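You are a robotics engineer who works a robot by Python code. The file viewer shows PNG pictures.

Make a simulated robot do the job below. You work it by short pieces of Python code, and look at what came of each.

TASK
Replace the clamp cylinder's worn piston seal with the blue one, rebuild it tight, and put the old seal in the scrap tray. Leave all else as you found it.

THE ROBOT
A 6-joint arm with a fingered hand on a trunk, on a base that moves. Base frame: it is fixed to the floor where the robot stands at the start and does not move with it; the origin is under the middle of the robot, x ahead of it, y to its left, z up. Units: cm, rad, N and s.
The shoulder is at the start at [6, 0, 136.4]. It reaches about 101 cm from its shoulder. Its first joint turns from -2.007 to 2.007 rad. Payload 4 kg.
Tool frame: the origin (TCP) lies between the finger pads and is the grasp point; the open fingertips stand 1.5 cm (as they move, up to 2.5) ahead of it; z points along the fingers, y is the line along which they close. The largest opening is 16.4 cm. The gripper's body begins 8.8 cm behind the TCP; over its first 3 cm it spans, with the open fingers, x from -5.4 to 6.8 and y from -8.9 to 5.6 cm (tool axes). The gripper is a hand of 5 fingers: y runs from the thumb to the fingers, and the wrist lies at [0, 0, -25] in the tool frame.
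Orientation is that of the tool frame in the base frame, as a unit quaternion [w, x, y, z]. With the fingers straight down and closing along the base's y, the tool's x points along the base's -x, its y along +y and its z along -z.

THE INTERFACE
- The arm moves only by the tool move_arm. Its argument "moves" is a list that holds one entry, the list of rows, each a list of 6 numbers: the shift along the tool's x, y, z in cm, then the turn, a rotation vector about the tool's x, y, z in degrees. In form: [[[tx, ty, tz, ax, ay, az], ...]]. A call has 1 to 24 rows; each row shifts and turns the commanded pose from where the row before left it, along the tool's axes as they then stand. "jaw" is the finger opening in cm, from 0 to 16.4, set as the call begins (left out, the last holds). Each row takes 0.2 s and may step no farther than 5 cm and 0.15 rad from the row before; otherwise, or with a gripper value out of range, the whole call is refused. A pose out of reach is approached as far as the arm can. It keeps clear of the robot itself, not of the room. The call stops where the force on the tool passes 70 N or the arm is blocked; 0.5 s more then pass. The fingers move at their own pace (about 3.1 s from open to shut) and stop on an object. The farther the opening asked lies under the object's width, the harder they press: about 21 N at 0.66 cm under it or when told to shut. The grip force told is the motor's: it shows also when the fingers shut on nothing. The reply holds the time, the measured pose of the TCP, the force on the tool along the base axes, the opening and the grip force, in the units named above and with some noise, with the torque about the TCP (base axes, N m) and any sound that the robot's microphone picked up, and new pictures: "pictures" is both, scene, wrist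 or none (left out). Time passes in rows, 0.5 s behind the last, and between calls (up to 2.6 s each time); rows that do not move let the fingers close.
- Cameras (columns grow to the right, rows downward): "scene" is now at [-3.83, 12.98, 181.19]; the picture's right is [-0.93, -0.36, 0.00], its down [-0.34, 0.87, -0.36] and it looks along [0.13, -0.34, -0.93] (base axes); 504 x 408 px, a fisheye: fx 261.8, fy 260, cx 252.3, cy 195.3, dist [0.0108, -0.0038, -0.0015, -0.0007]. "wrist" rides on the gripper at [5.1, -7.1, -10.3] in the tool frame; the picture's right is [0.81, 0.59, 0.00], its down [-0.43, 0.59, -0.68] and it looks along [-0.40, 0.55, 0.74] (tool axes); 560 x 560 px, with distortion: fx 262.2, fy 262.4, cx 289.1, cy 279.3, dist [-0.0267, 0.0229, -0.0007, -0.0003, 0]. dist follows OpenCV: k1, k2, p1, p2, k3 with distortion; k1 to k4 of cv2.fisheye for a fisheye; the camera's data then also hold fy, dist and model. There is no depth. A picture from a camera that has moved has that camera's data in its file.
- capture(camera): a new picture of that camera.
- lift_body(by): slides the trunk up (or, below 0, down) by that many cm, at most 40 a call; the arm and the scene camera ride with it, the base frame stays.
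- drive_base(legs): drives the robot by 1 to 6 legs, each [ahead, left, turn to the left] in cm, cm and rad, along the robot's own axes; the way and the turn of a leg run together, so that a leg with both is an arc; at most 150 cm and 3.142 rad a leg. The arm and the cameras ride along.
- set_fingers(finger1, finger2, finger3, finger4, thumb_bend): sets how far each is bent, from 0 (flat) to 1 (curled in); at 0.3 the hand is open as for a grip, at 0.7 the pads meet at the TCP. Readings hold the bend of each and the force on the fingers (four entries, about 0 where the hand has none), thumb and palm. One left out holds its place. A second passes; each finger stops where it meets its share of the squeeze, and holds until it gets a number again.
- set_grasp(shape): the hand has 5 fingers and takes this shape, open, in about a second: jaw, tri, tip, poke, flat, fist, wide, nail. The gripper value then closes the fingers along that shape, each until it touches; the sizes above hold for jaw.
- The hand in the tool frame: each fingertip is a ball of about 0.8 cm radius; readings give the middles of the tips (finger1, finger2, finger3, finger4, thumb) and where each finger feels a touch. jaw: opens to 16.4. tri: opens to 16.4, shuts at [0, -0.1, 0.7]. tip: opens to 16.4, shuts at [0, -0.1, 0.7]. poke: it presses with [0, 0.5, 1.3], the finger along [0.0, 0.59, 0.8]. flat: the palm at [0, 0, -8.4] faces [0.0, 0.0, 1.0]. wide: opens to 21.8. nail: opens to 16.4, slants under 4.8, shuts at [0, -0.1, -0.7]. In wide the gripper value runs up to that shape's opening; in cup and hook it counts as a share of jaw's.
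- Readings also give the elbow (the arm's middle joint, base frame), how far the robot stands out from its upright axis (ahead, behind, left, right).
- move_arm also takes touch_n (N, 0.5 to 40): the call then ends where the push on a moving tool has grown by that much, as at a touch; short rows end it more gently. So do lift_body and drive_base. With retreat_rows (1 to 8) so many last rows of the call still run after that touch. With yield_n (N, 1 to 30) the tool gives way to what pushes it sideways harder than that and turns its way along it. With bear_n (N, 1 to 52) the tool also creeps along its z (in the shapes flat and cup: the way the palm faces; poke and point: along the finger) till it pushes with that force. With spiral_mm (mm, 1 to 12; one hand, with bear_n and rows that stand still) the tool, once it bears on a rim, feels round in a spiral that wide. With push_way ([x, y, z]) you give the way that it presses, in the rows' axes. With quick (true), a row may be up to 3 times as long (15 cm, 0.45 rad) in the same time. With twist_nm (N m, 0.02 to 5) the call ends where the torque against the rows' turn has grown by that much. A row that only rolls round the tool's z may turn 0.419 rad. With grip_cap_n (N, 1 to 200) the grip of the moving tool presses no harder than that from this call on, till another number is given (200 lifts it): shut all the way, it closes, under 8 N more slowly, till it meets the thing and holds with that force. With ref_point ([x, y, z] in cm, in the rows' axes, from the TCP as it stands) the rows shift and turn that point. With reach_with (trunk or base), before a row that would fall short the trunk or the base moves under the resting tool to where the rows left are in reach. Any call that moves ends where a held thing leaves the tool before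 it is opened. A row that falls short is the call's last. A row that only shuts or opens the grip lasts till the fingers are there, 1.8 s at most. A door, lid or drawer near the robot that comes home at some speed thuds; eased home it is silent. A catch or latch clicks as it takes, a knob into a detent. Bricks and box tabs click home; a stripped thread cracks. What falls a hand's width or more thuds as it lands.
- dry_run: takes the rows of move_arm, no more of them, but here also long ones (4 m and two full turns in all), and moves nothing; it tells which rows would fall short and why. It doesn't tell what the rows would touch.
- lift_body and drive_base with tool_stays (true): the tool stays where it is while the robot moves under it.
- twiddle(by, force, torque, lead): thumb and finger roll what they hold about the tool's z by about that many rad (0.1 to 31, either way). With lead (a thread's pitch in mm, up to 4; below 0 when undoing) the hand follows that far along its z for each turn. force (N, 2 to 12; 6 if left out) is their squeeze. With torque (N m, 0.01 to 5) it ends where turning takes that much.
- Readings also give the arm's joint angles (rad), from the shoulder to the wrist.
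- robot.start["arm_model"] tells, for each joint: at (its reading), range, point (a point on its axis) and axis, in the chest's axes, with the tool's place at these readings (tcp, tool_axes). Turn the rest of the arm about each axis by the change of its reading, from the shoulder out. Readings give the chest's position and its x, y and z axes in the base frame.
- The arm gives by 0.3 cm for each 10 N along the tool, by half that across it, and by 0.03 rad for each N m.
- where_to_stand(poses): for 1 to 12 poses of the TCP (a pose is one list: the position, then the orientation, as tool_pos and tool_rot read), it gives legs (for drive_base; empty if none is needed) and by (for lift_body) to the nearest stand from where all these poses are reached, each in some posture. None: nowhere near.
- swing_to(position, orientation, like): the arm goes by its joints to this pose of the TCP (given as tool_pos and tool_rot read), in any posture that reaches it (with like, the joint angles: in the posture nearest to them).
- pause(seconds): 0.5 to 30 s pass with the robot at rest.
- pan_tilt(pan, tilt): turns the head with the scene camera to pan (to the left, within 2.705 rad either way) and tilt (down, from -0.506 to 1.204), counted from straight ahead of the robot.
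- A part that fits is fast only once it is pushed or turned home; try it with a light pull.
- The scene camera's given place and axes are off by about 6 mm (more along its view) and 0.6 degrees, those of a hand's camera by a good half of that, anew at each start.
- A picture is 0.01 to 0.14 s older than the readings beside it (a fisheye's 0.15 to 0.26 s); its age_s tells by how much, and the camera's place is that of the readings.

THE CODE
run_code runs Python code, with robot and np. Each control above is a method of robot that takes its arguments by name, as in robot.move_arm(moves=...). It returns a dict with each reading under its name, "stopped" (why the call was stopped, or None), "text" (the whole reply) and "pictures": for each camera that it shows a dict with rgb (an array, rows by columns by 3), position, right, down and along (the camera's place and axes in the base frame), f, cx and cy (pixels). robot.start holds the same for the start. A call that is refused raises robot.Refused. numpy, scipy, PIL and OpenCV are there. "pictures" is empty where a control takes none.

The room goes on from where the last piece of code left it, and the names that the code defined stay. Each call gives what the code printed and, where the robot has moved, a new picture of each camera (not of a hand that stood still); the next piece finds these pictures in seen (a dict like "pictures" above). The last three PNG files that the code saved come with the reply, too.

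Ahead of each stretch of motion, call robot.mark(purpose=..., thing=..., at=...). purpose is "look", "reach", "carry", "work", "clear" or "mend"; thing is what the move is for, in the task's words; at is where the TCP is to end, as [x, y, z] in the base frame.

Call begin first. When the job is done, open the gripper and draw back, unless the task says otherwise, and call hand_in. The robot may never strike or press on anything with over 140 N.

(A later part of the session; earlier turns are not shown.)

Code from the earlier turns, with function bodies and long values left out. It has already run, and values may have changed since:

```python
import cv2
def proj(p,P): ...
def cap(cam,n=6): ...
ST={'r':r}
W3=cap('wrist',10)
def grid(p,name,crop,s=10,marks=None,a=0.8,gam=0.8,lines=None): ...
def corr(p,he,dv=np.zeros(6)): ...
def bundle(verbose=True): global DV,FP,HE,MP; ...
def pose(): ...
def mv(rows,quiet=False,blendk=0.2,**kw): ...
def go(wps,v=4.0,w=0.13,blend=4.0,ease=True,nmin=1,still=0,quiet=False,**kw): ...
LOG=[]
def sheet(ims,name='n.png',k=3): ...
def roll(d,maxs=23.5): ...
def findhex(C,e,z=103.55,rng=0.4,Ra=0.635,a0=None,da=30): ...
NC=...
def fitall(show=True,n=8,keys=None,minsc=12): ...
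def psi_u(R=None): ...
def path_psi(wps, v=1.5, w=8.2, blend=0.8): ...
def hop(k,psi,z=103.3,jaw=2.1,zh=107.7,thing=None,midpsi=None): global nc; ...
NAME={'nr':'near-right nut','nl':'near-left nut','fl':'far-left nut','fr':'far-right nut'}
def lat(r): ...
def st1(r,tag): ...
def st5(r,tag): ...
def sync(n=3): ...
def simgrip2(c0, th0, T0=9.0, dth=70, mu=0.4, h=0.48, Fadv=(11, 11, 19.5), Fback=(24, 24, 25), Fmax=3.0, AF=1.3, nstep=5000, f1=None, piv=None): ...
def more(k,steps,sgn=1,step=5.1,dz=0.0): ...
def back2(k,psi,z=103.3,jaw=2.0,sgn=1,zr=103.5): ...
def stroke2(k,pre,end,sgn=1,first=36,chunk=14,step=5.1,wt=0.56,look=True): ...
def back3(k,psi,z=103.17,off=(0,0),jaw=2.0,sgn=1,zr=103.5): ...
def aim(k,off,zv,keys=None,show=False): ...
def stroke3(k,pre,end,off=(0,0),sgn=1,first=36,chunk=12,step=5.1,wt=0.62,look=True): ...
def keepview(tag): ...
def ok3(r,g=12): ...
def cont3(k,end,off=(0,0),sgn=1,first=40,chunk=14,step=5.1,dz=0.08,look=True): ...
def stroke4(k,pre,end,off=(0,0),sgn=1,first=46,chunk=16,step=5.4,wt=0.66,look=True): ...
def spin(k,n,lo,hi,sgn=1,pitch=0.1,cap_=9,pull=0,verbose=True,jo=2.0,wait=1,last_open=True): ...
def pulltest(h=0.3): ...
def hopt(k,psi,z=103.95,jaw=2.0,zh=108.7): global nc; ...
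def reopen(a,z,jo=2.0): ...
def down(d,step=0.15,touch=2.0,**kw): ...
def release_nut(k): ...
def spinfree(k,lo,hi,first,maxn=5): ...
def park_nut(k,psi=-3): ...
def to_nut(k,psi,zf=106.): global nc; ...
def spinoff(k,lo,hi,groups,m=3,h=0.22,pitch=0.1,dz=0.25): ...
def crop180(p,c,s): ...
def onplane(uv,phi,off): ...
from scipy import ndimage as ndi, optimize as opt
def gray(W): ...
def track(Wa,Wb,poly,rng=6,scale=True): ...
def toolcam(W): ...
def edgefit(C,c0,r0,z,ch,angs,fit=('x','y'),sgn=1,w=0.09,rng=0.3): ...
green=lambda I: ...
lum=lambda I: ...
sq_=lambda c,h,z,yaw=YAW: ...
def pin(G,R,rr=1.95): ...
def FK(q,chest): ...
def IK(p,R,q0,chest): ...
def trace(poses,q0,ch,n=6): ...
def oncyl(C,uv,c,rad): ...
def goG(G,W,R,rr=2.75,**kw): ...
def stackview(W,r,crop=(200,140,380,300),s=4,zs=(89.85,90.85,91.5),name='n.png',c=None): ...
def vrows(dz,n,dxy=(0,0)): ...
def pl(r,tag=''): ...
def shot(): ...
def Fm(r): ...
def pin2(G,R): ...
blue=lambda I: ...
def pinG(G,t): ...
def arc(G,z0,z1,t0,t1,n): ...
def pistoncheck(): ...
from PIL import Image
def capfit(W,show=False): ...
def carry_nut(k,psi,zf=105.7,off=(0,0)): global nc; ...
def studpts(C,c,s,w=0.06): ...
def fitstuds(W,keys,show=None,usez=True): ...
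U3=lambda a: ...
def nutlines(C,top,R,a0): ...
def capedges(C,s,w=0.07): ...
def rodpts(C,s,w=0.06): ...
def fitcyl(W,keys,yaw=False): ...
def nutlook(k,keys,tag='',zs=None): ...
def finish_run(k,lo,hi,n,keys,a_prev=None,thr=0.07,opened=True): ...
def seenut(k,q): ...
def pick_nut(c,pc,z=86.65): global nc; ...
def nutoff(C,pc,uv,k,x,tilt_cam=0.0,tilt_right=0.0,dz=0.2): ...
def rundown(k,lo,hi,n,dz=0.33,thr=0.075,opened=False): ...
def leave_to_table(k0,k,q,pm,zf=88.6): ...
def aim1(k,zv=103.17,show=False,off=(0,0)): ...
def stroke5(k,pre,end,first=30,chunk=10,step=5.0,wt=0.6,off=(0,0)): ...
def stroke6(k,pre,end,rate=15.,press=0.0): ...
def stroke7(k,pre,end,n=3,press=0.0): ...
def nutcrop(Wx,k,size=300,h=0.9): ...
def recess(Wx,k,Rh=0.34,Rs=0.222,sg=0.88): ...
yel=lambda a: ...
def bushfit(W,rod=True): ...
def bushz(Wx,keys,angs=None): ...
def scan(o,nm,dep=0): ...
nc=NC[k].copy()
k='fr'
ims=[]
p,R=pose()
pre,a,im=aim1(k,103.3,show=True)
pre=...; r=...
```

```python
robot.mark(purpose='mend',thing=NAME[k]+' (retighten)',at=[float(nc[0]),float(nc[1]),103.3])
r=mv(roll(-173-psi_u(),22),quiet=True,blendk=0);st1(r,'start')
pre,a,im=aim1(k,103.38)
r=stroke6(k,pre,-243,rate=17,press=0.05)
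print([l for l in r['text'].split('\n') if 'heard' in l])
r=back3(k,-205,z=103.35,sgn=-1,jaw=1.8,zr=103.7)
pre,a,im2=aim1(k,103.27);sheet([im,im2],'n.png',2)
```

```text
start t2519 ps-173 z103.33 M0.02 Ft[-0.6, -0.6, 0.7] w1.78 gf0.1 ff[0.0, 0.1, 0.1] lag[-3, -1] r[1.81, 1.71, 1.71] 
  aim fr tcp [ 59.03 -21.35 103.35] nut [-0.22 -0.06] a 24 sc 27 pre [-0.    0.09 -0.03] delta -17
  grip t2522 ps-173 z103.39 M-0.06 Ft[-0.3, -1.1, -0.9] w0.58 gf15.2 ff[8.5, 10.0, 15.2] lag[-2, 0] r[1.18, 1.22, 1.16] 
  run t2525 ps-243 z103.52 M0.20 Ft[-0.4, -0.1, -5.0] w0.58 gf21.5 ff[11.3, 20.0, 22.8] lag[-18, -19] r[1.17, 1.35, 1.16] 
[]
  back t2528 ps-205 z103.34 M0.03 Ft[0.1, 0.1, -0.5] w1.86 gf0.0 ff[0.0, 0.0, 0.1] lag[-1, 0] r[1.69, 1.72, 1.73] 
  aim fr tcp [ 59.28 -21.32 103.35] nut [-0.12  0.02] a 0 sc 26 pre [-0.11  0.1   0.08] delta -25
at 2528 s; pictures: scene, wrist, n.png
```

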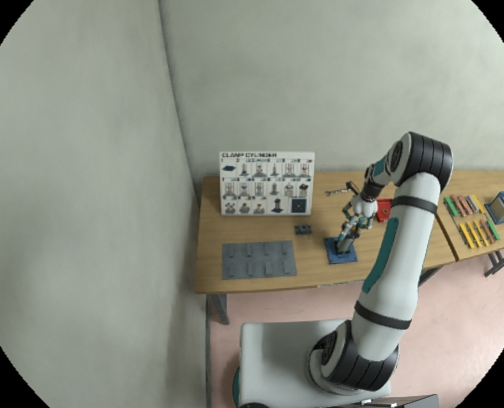

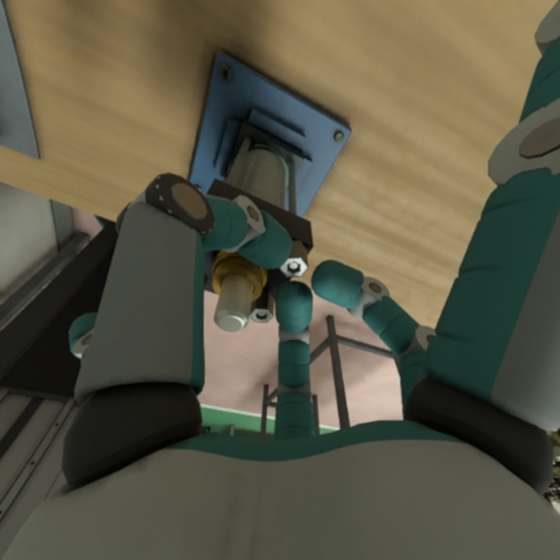

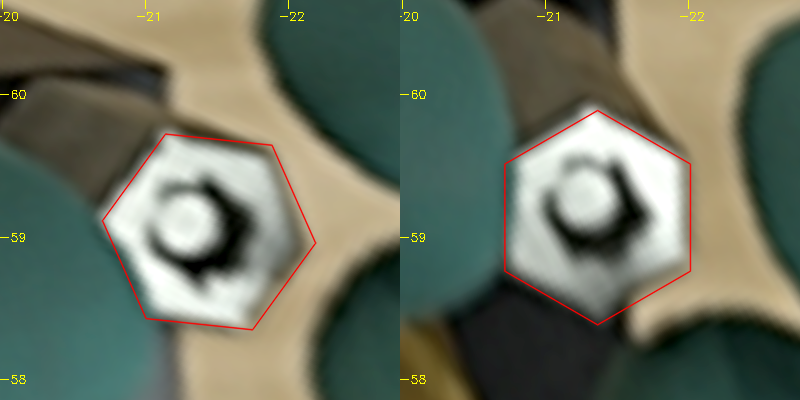

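```python
k='fl'
r=hop(k,51,z=104.4,midpsi=-200,jaw=1.8,thing='far-left nut (check)')
robot.mark(purpose='mend',thing=NAME[k]+' (check and retighten)',at=[float(nc[0]),float(nc[1]),103.3])
print(psi_u(),ST['r'].get("joints allow a turn about the tool's z of"))
r=mv(vrows(-1.05,5),touch_n=2.5,quiet=True,blendk=0.2);st1(r,'on')
pre,a,im=aim1(k,103.36,show=True)
if not r['stopped']:
    r=stroke6(k,pre,-8,rate=14,press=0.05)
    print([l for l in r['text'].split('\n') if 'heard' in l])
    r=back3(k,35,z=103.4,sgn=-1,jaw=1.8,zr=103.7)
    pre,a,im2=aim1(k,103.27);sheet([im,im2],'n.png',2)
```

```text
at fl t2533.0 p[0.07, 0.02, 104.43] psi51 F[-0.1, 0.1, 0.7] Mz-0.03 w1.86 gf0.1 ff[0.0, 0.0, 0.0] 
51.00601508751992 [5.76, -0.175]
  on t2534 ps51 z103.39 M-0.01 Ft[-0.1, 0.6, 0.2] w1.86 gf0.1 ff[0.0, 0.0, 0.0] lag[-1, 0] r[1.69, 1.72, 1.73] 
  aim fl tcp [ 59.01 -17.02 103.42] nut [0.06 0.12] a 22 sc 21 pre [-0.05 -0.01  0.06] delta 29
  grip t2537 ps51 z103.42 M-0.03 Ft[-0.6, 0.2, -2.9] w0.67 gf20.6 ff[12.0, 12.1, 19.3] lag[-1, -1] r[1.17, 1.21, 1.26] 
  run t2539 ps-8 z103.42 M0.09 Ft[-0.4, -2.6, -5.5] w0.62 gf21.1 ff[14.8, 12.6, 23.8] lag[-16, -18] r[1.28, 1.2, 1.26] 
[]
  back t2542 ps35 z103.44 M0.04 Ft[0.3, -1.1, 0.4] w1.79 gf0.1 ff[0.1, 0.0, 0.0] lag[1, -1] r[1.67, 1.67, 1.7] 
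  aim fl tcp [ 59.11 -17.07 103.48] nut [0.12 0.06] a 26 sc 20 pre [-0.01  0.02  0.15] delta 9
at 2542 s; pictures: scene, wrist, n.png
```

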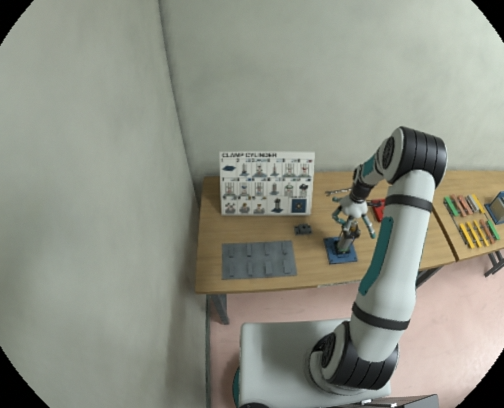

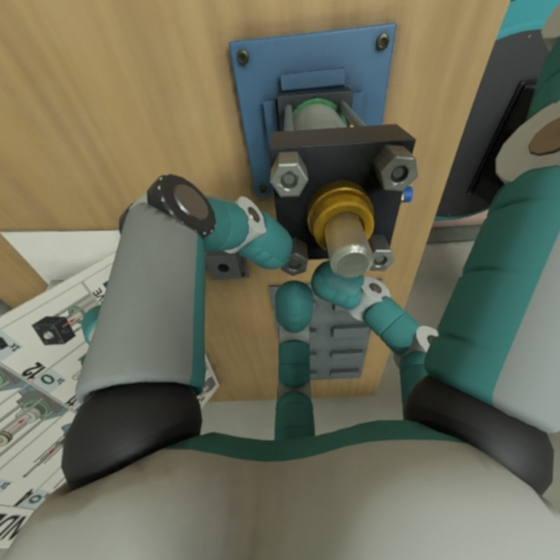

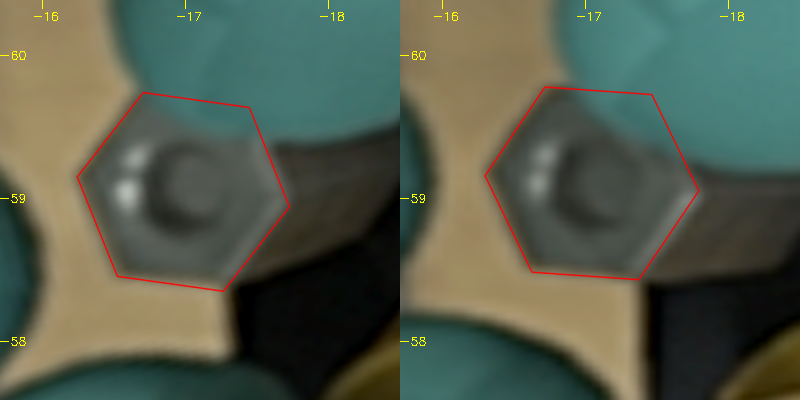

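```python
pt,Rc,ang,x=fitall(n=10,show=True);print(ang)
robot.mark(purpose='clear',thing='clamp cylinder',at=[50.0,-22.0,124.0])
p,R=pose()
r=go(path_psi([(p[0],p[1],108.5,33)]),v=1.8,w=0.14,quiet=True)
r=go(path_psi([(56.5,-19.5,116.0,10),(52.0,-22.0,124.0,-10)]),v=3.0,w=0.12,blend=3,jaw=12.0,still=6)
W=cap('wrist',12);S=cap('scene',8);WEND=W
sheet([grid(W,None,(215,60,365,220),5)],'a.png',1)
im=cv2.resize(S['rgb'][140:310,185:430],None,fx=5,fy=5,interpolation=cv2.INTER_CUBIC);Image.fromarray(im).save('b.png')
```

```text
{'nr': 56, 'nl': 58, 'fl': 20, 'fr': 4}
t 2546.1 p [51.96, -21.96, 123.83] psi -10.2 F [-0.14, 0.03, -0.15] M [0.0, -0.01, 0.04] w 11.69 gf 0.0 ff [0.0, 0.1, 0.1, 0.1, 0.0, 0.1] 
   >> stops so far: 3, the hardest at 118 N
at 2546 s; pictures: scene, wrist, n.png, a.png, b.png
```

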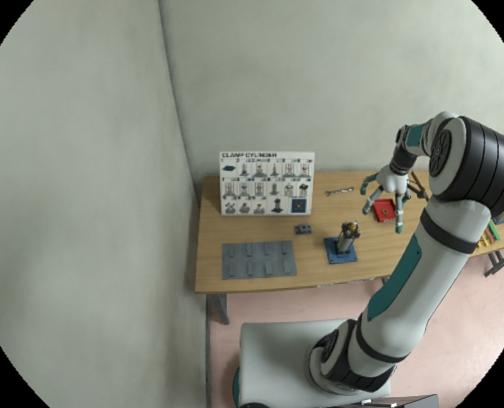

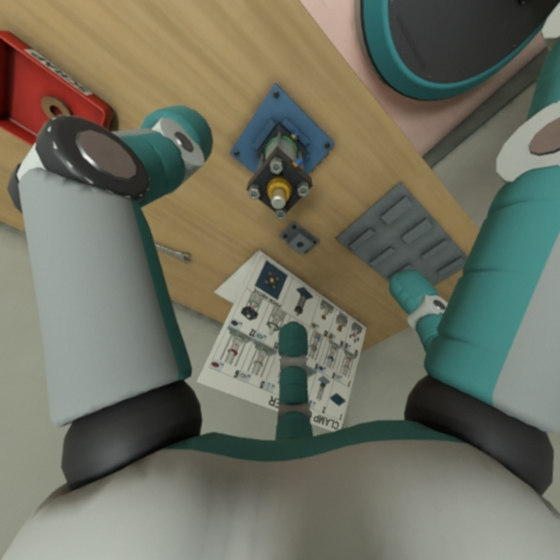

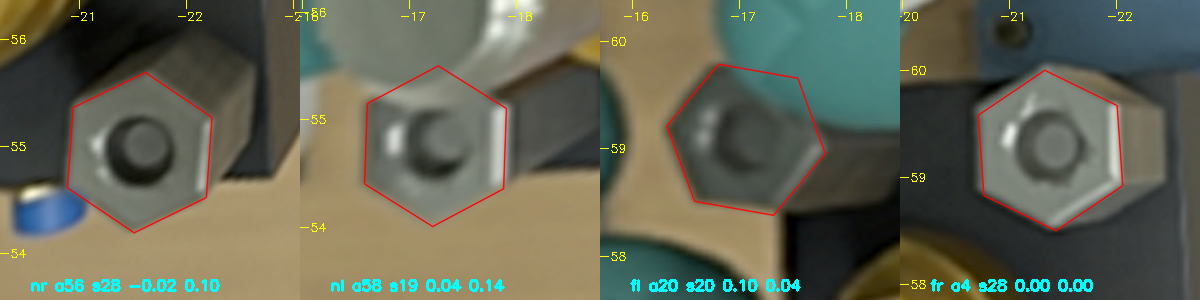

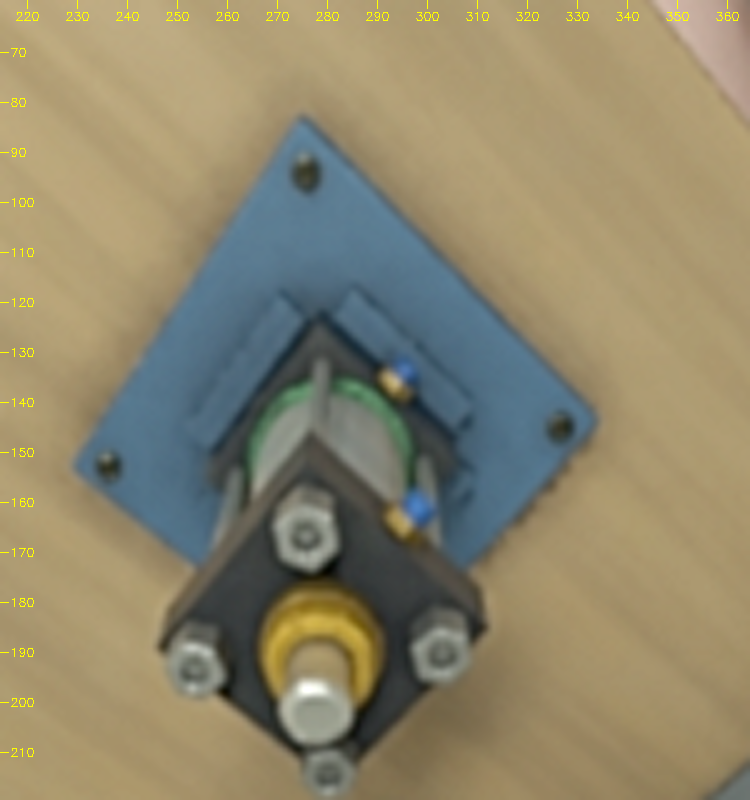

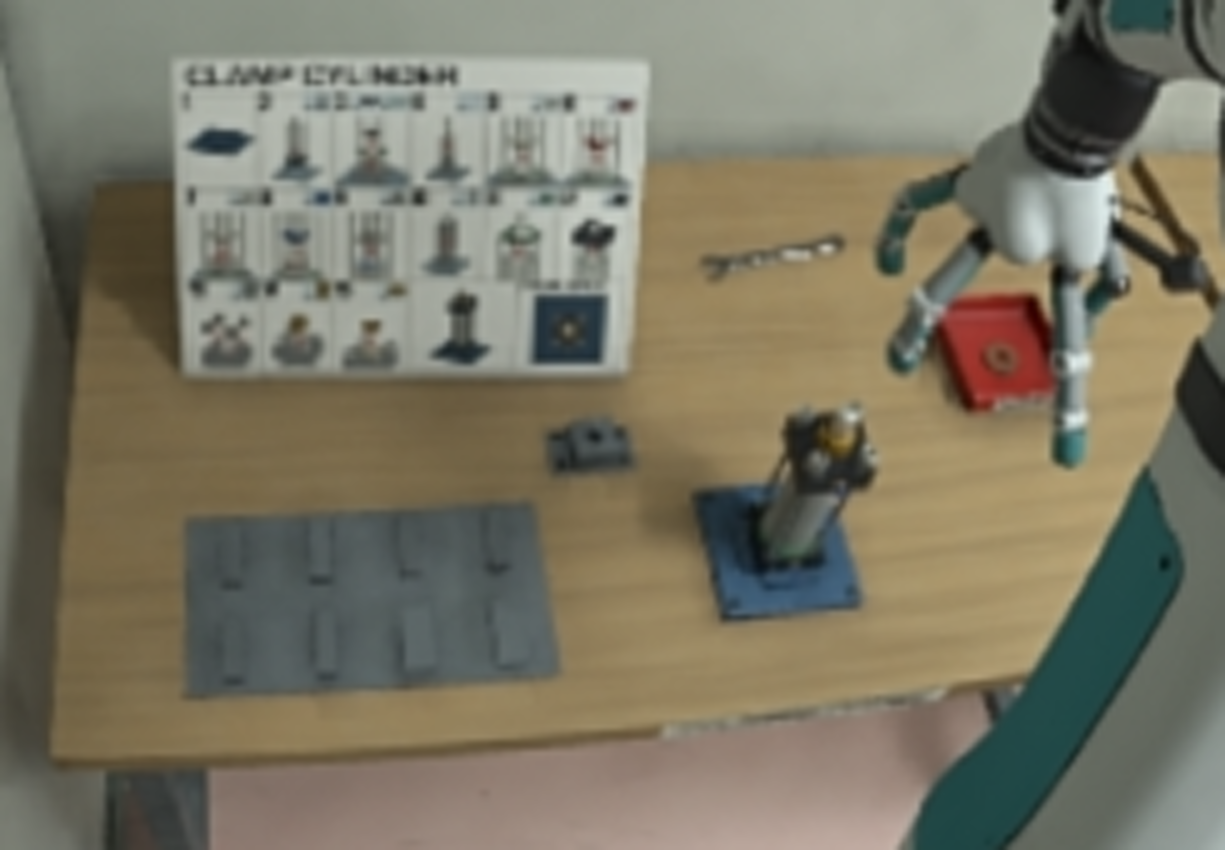

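```python
print([(t,r['time_s'],[l for l in r['text'].split('\n') if 'heard' in l]) for t,r in LOG if r['time_s']>1640 and 'heard' in r['text']])
Cc_=ST['C']
def bushz2(C,keys,rng=(-55,40)):
    b=[findhex(C,NC[k],103.55,rng=0.5,Ra=0.65)[1]-NC[k] for k in keys];ax=np.mean([NC[k] for k in NC],0)+np.mean(b,0)
    az=np.degrees(np.arctan2(*(C['position'][:2]-ax)[::-1]));angs=np.radians(az+np.r_[rng[0]:rng[1]:3])
    img=cv2.GaussianBlur(C['rgb'].astype(np.float32).mean(2),(0,0),0.5);zs=np.arange(101.8,104.6,0.02)
    for r0 in(1.27,1.5):
        pr=[ndi.map_coordinates(img,proj(C,np.stack([ax[0]+r0*np.cos(angs),ax[1]+r0*np.sin(angs),np.full(len(angs),z)],1))[:,::-1].T,order=1).mean() for z in zs]
        g=np.gradient(ndi.gaussian_filter1d(np.array(pr),1.5));print(r0,[(round(float(zs[i]),2),round(float(g[i]),1)) for i in range(1,len(g)-1) if abs(g[i])>0.5 and abs(g[i])>=abs(g[i-1]) and abs(g[i])>abs(g[i+1])])
bushz2(Cc_,['fr','nr'],(-40,40));print();bushz2(corr(W3,HE),['nr','nl','fl'],(-40,40))
sheet([grid(Cc_,None,(290,165,400,290),6),grid(corr(W3,HE),None,(235,150,345,275),6)],'a.png',2)
```

```text
[]
1.27 [(102.52, 3.8), (102.8, -3.0), (103.2, 1.3), (103.9, 2.2), (104.22, -2.3)]
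1.5 [(103.06, 4.2), (103.32, -3.0), (103.7, 1.3), (104.36, 1.9)]

1.27 [(102.38, 2.5), (102.76, -1.2), (103.14, 1.4), (103.8, 1.9), (104.22, -1.2)]
1.5 [(102.22, 0.6), (102.94, 2.4), (103.32, -1.1), (103.7, 1.3), (104.32, 1.8)]
at 2546 s; pictures: a.png
```

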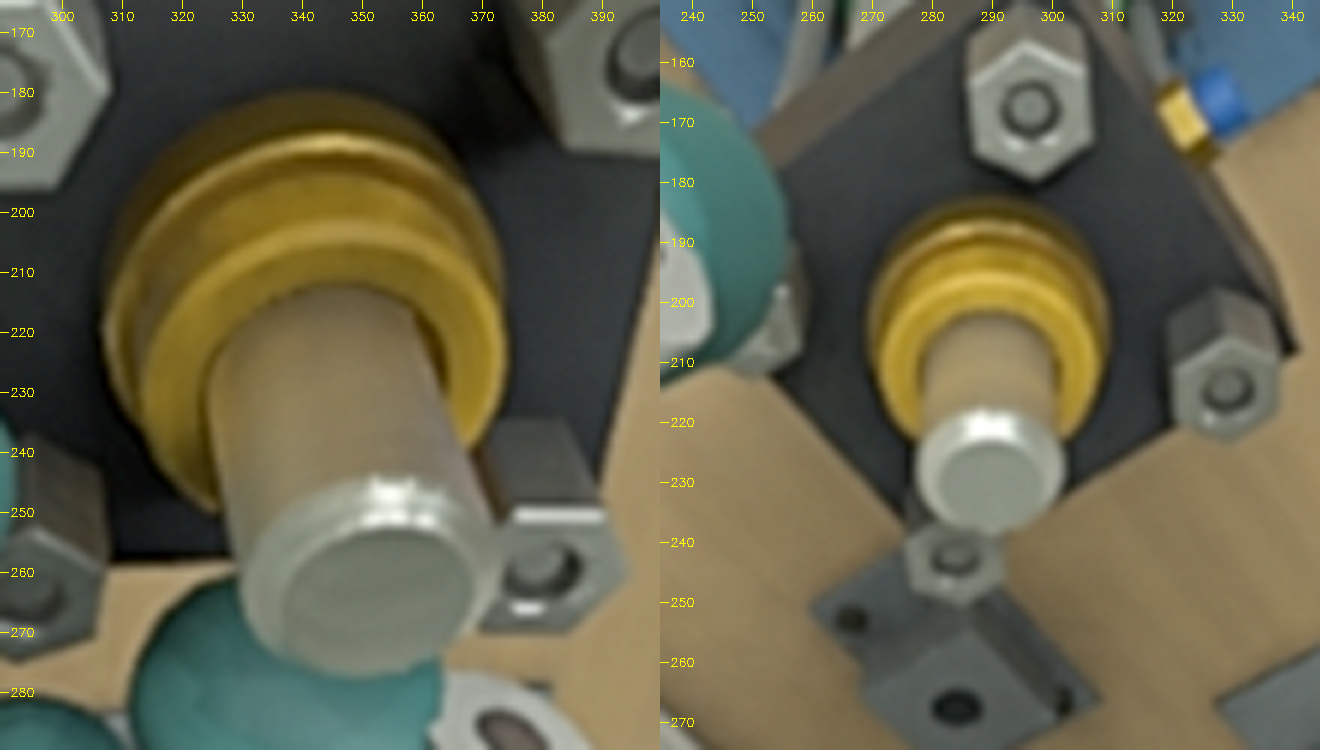

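Request:
hand_in()

```text
Handed in.
```

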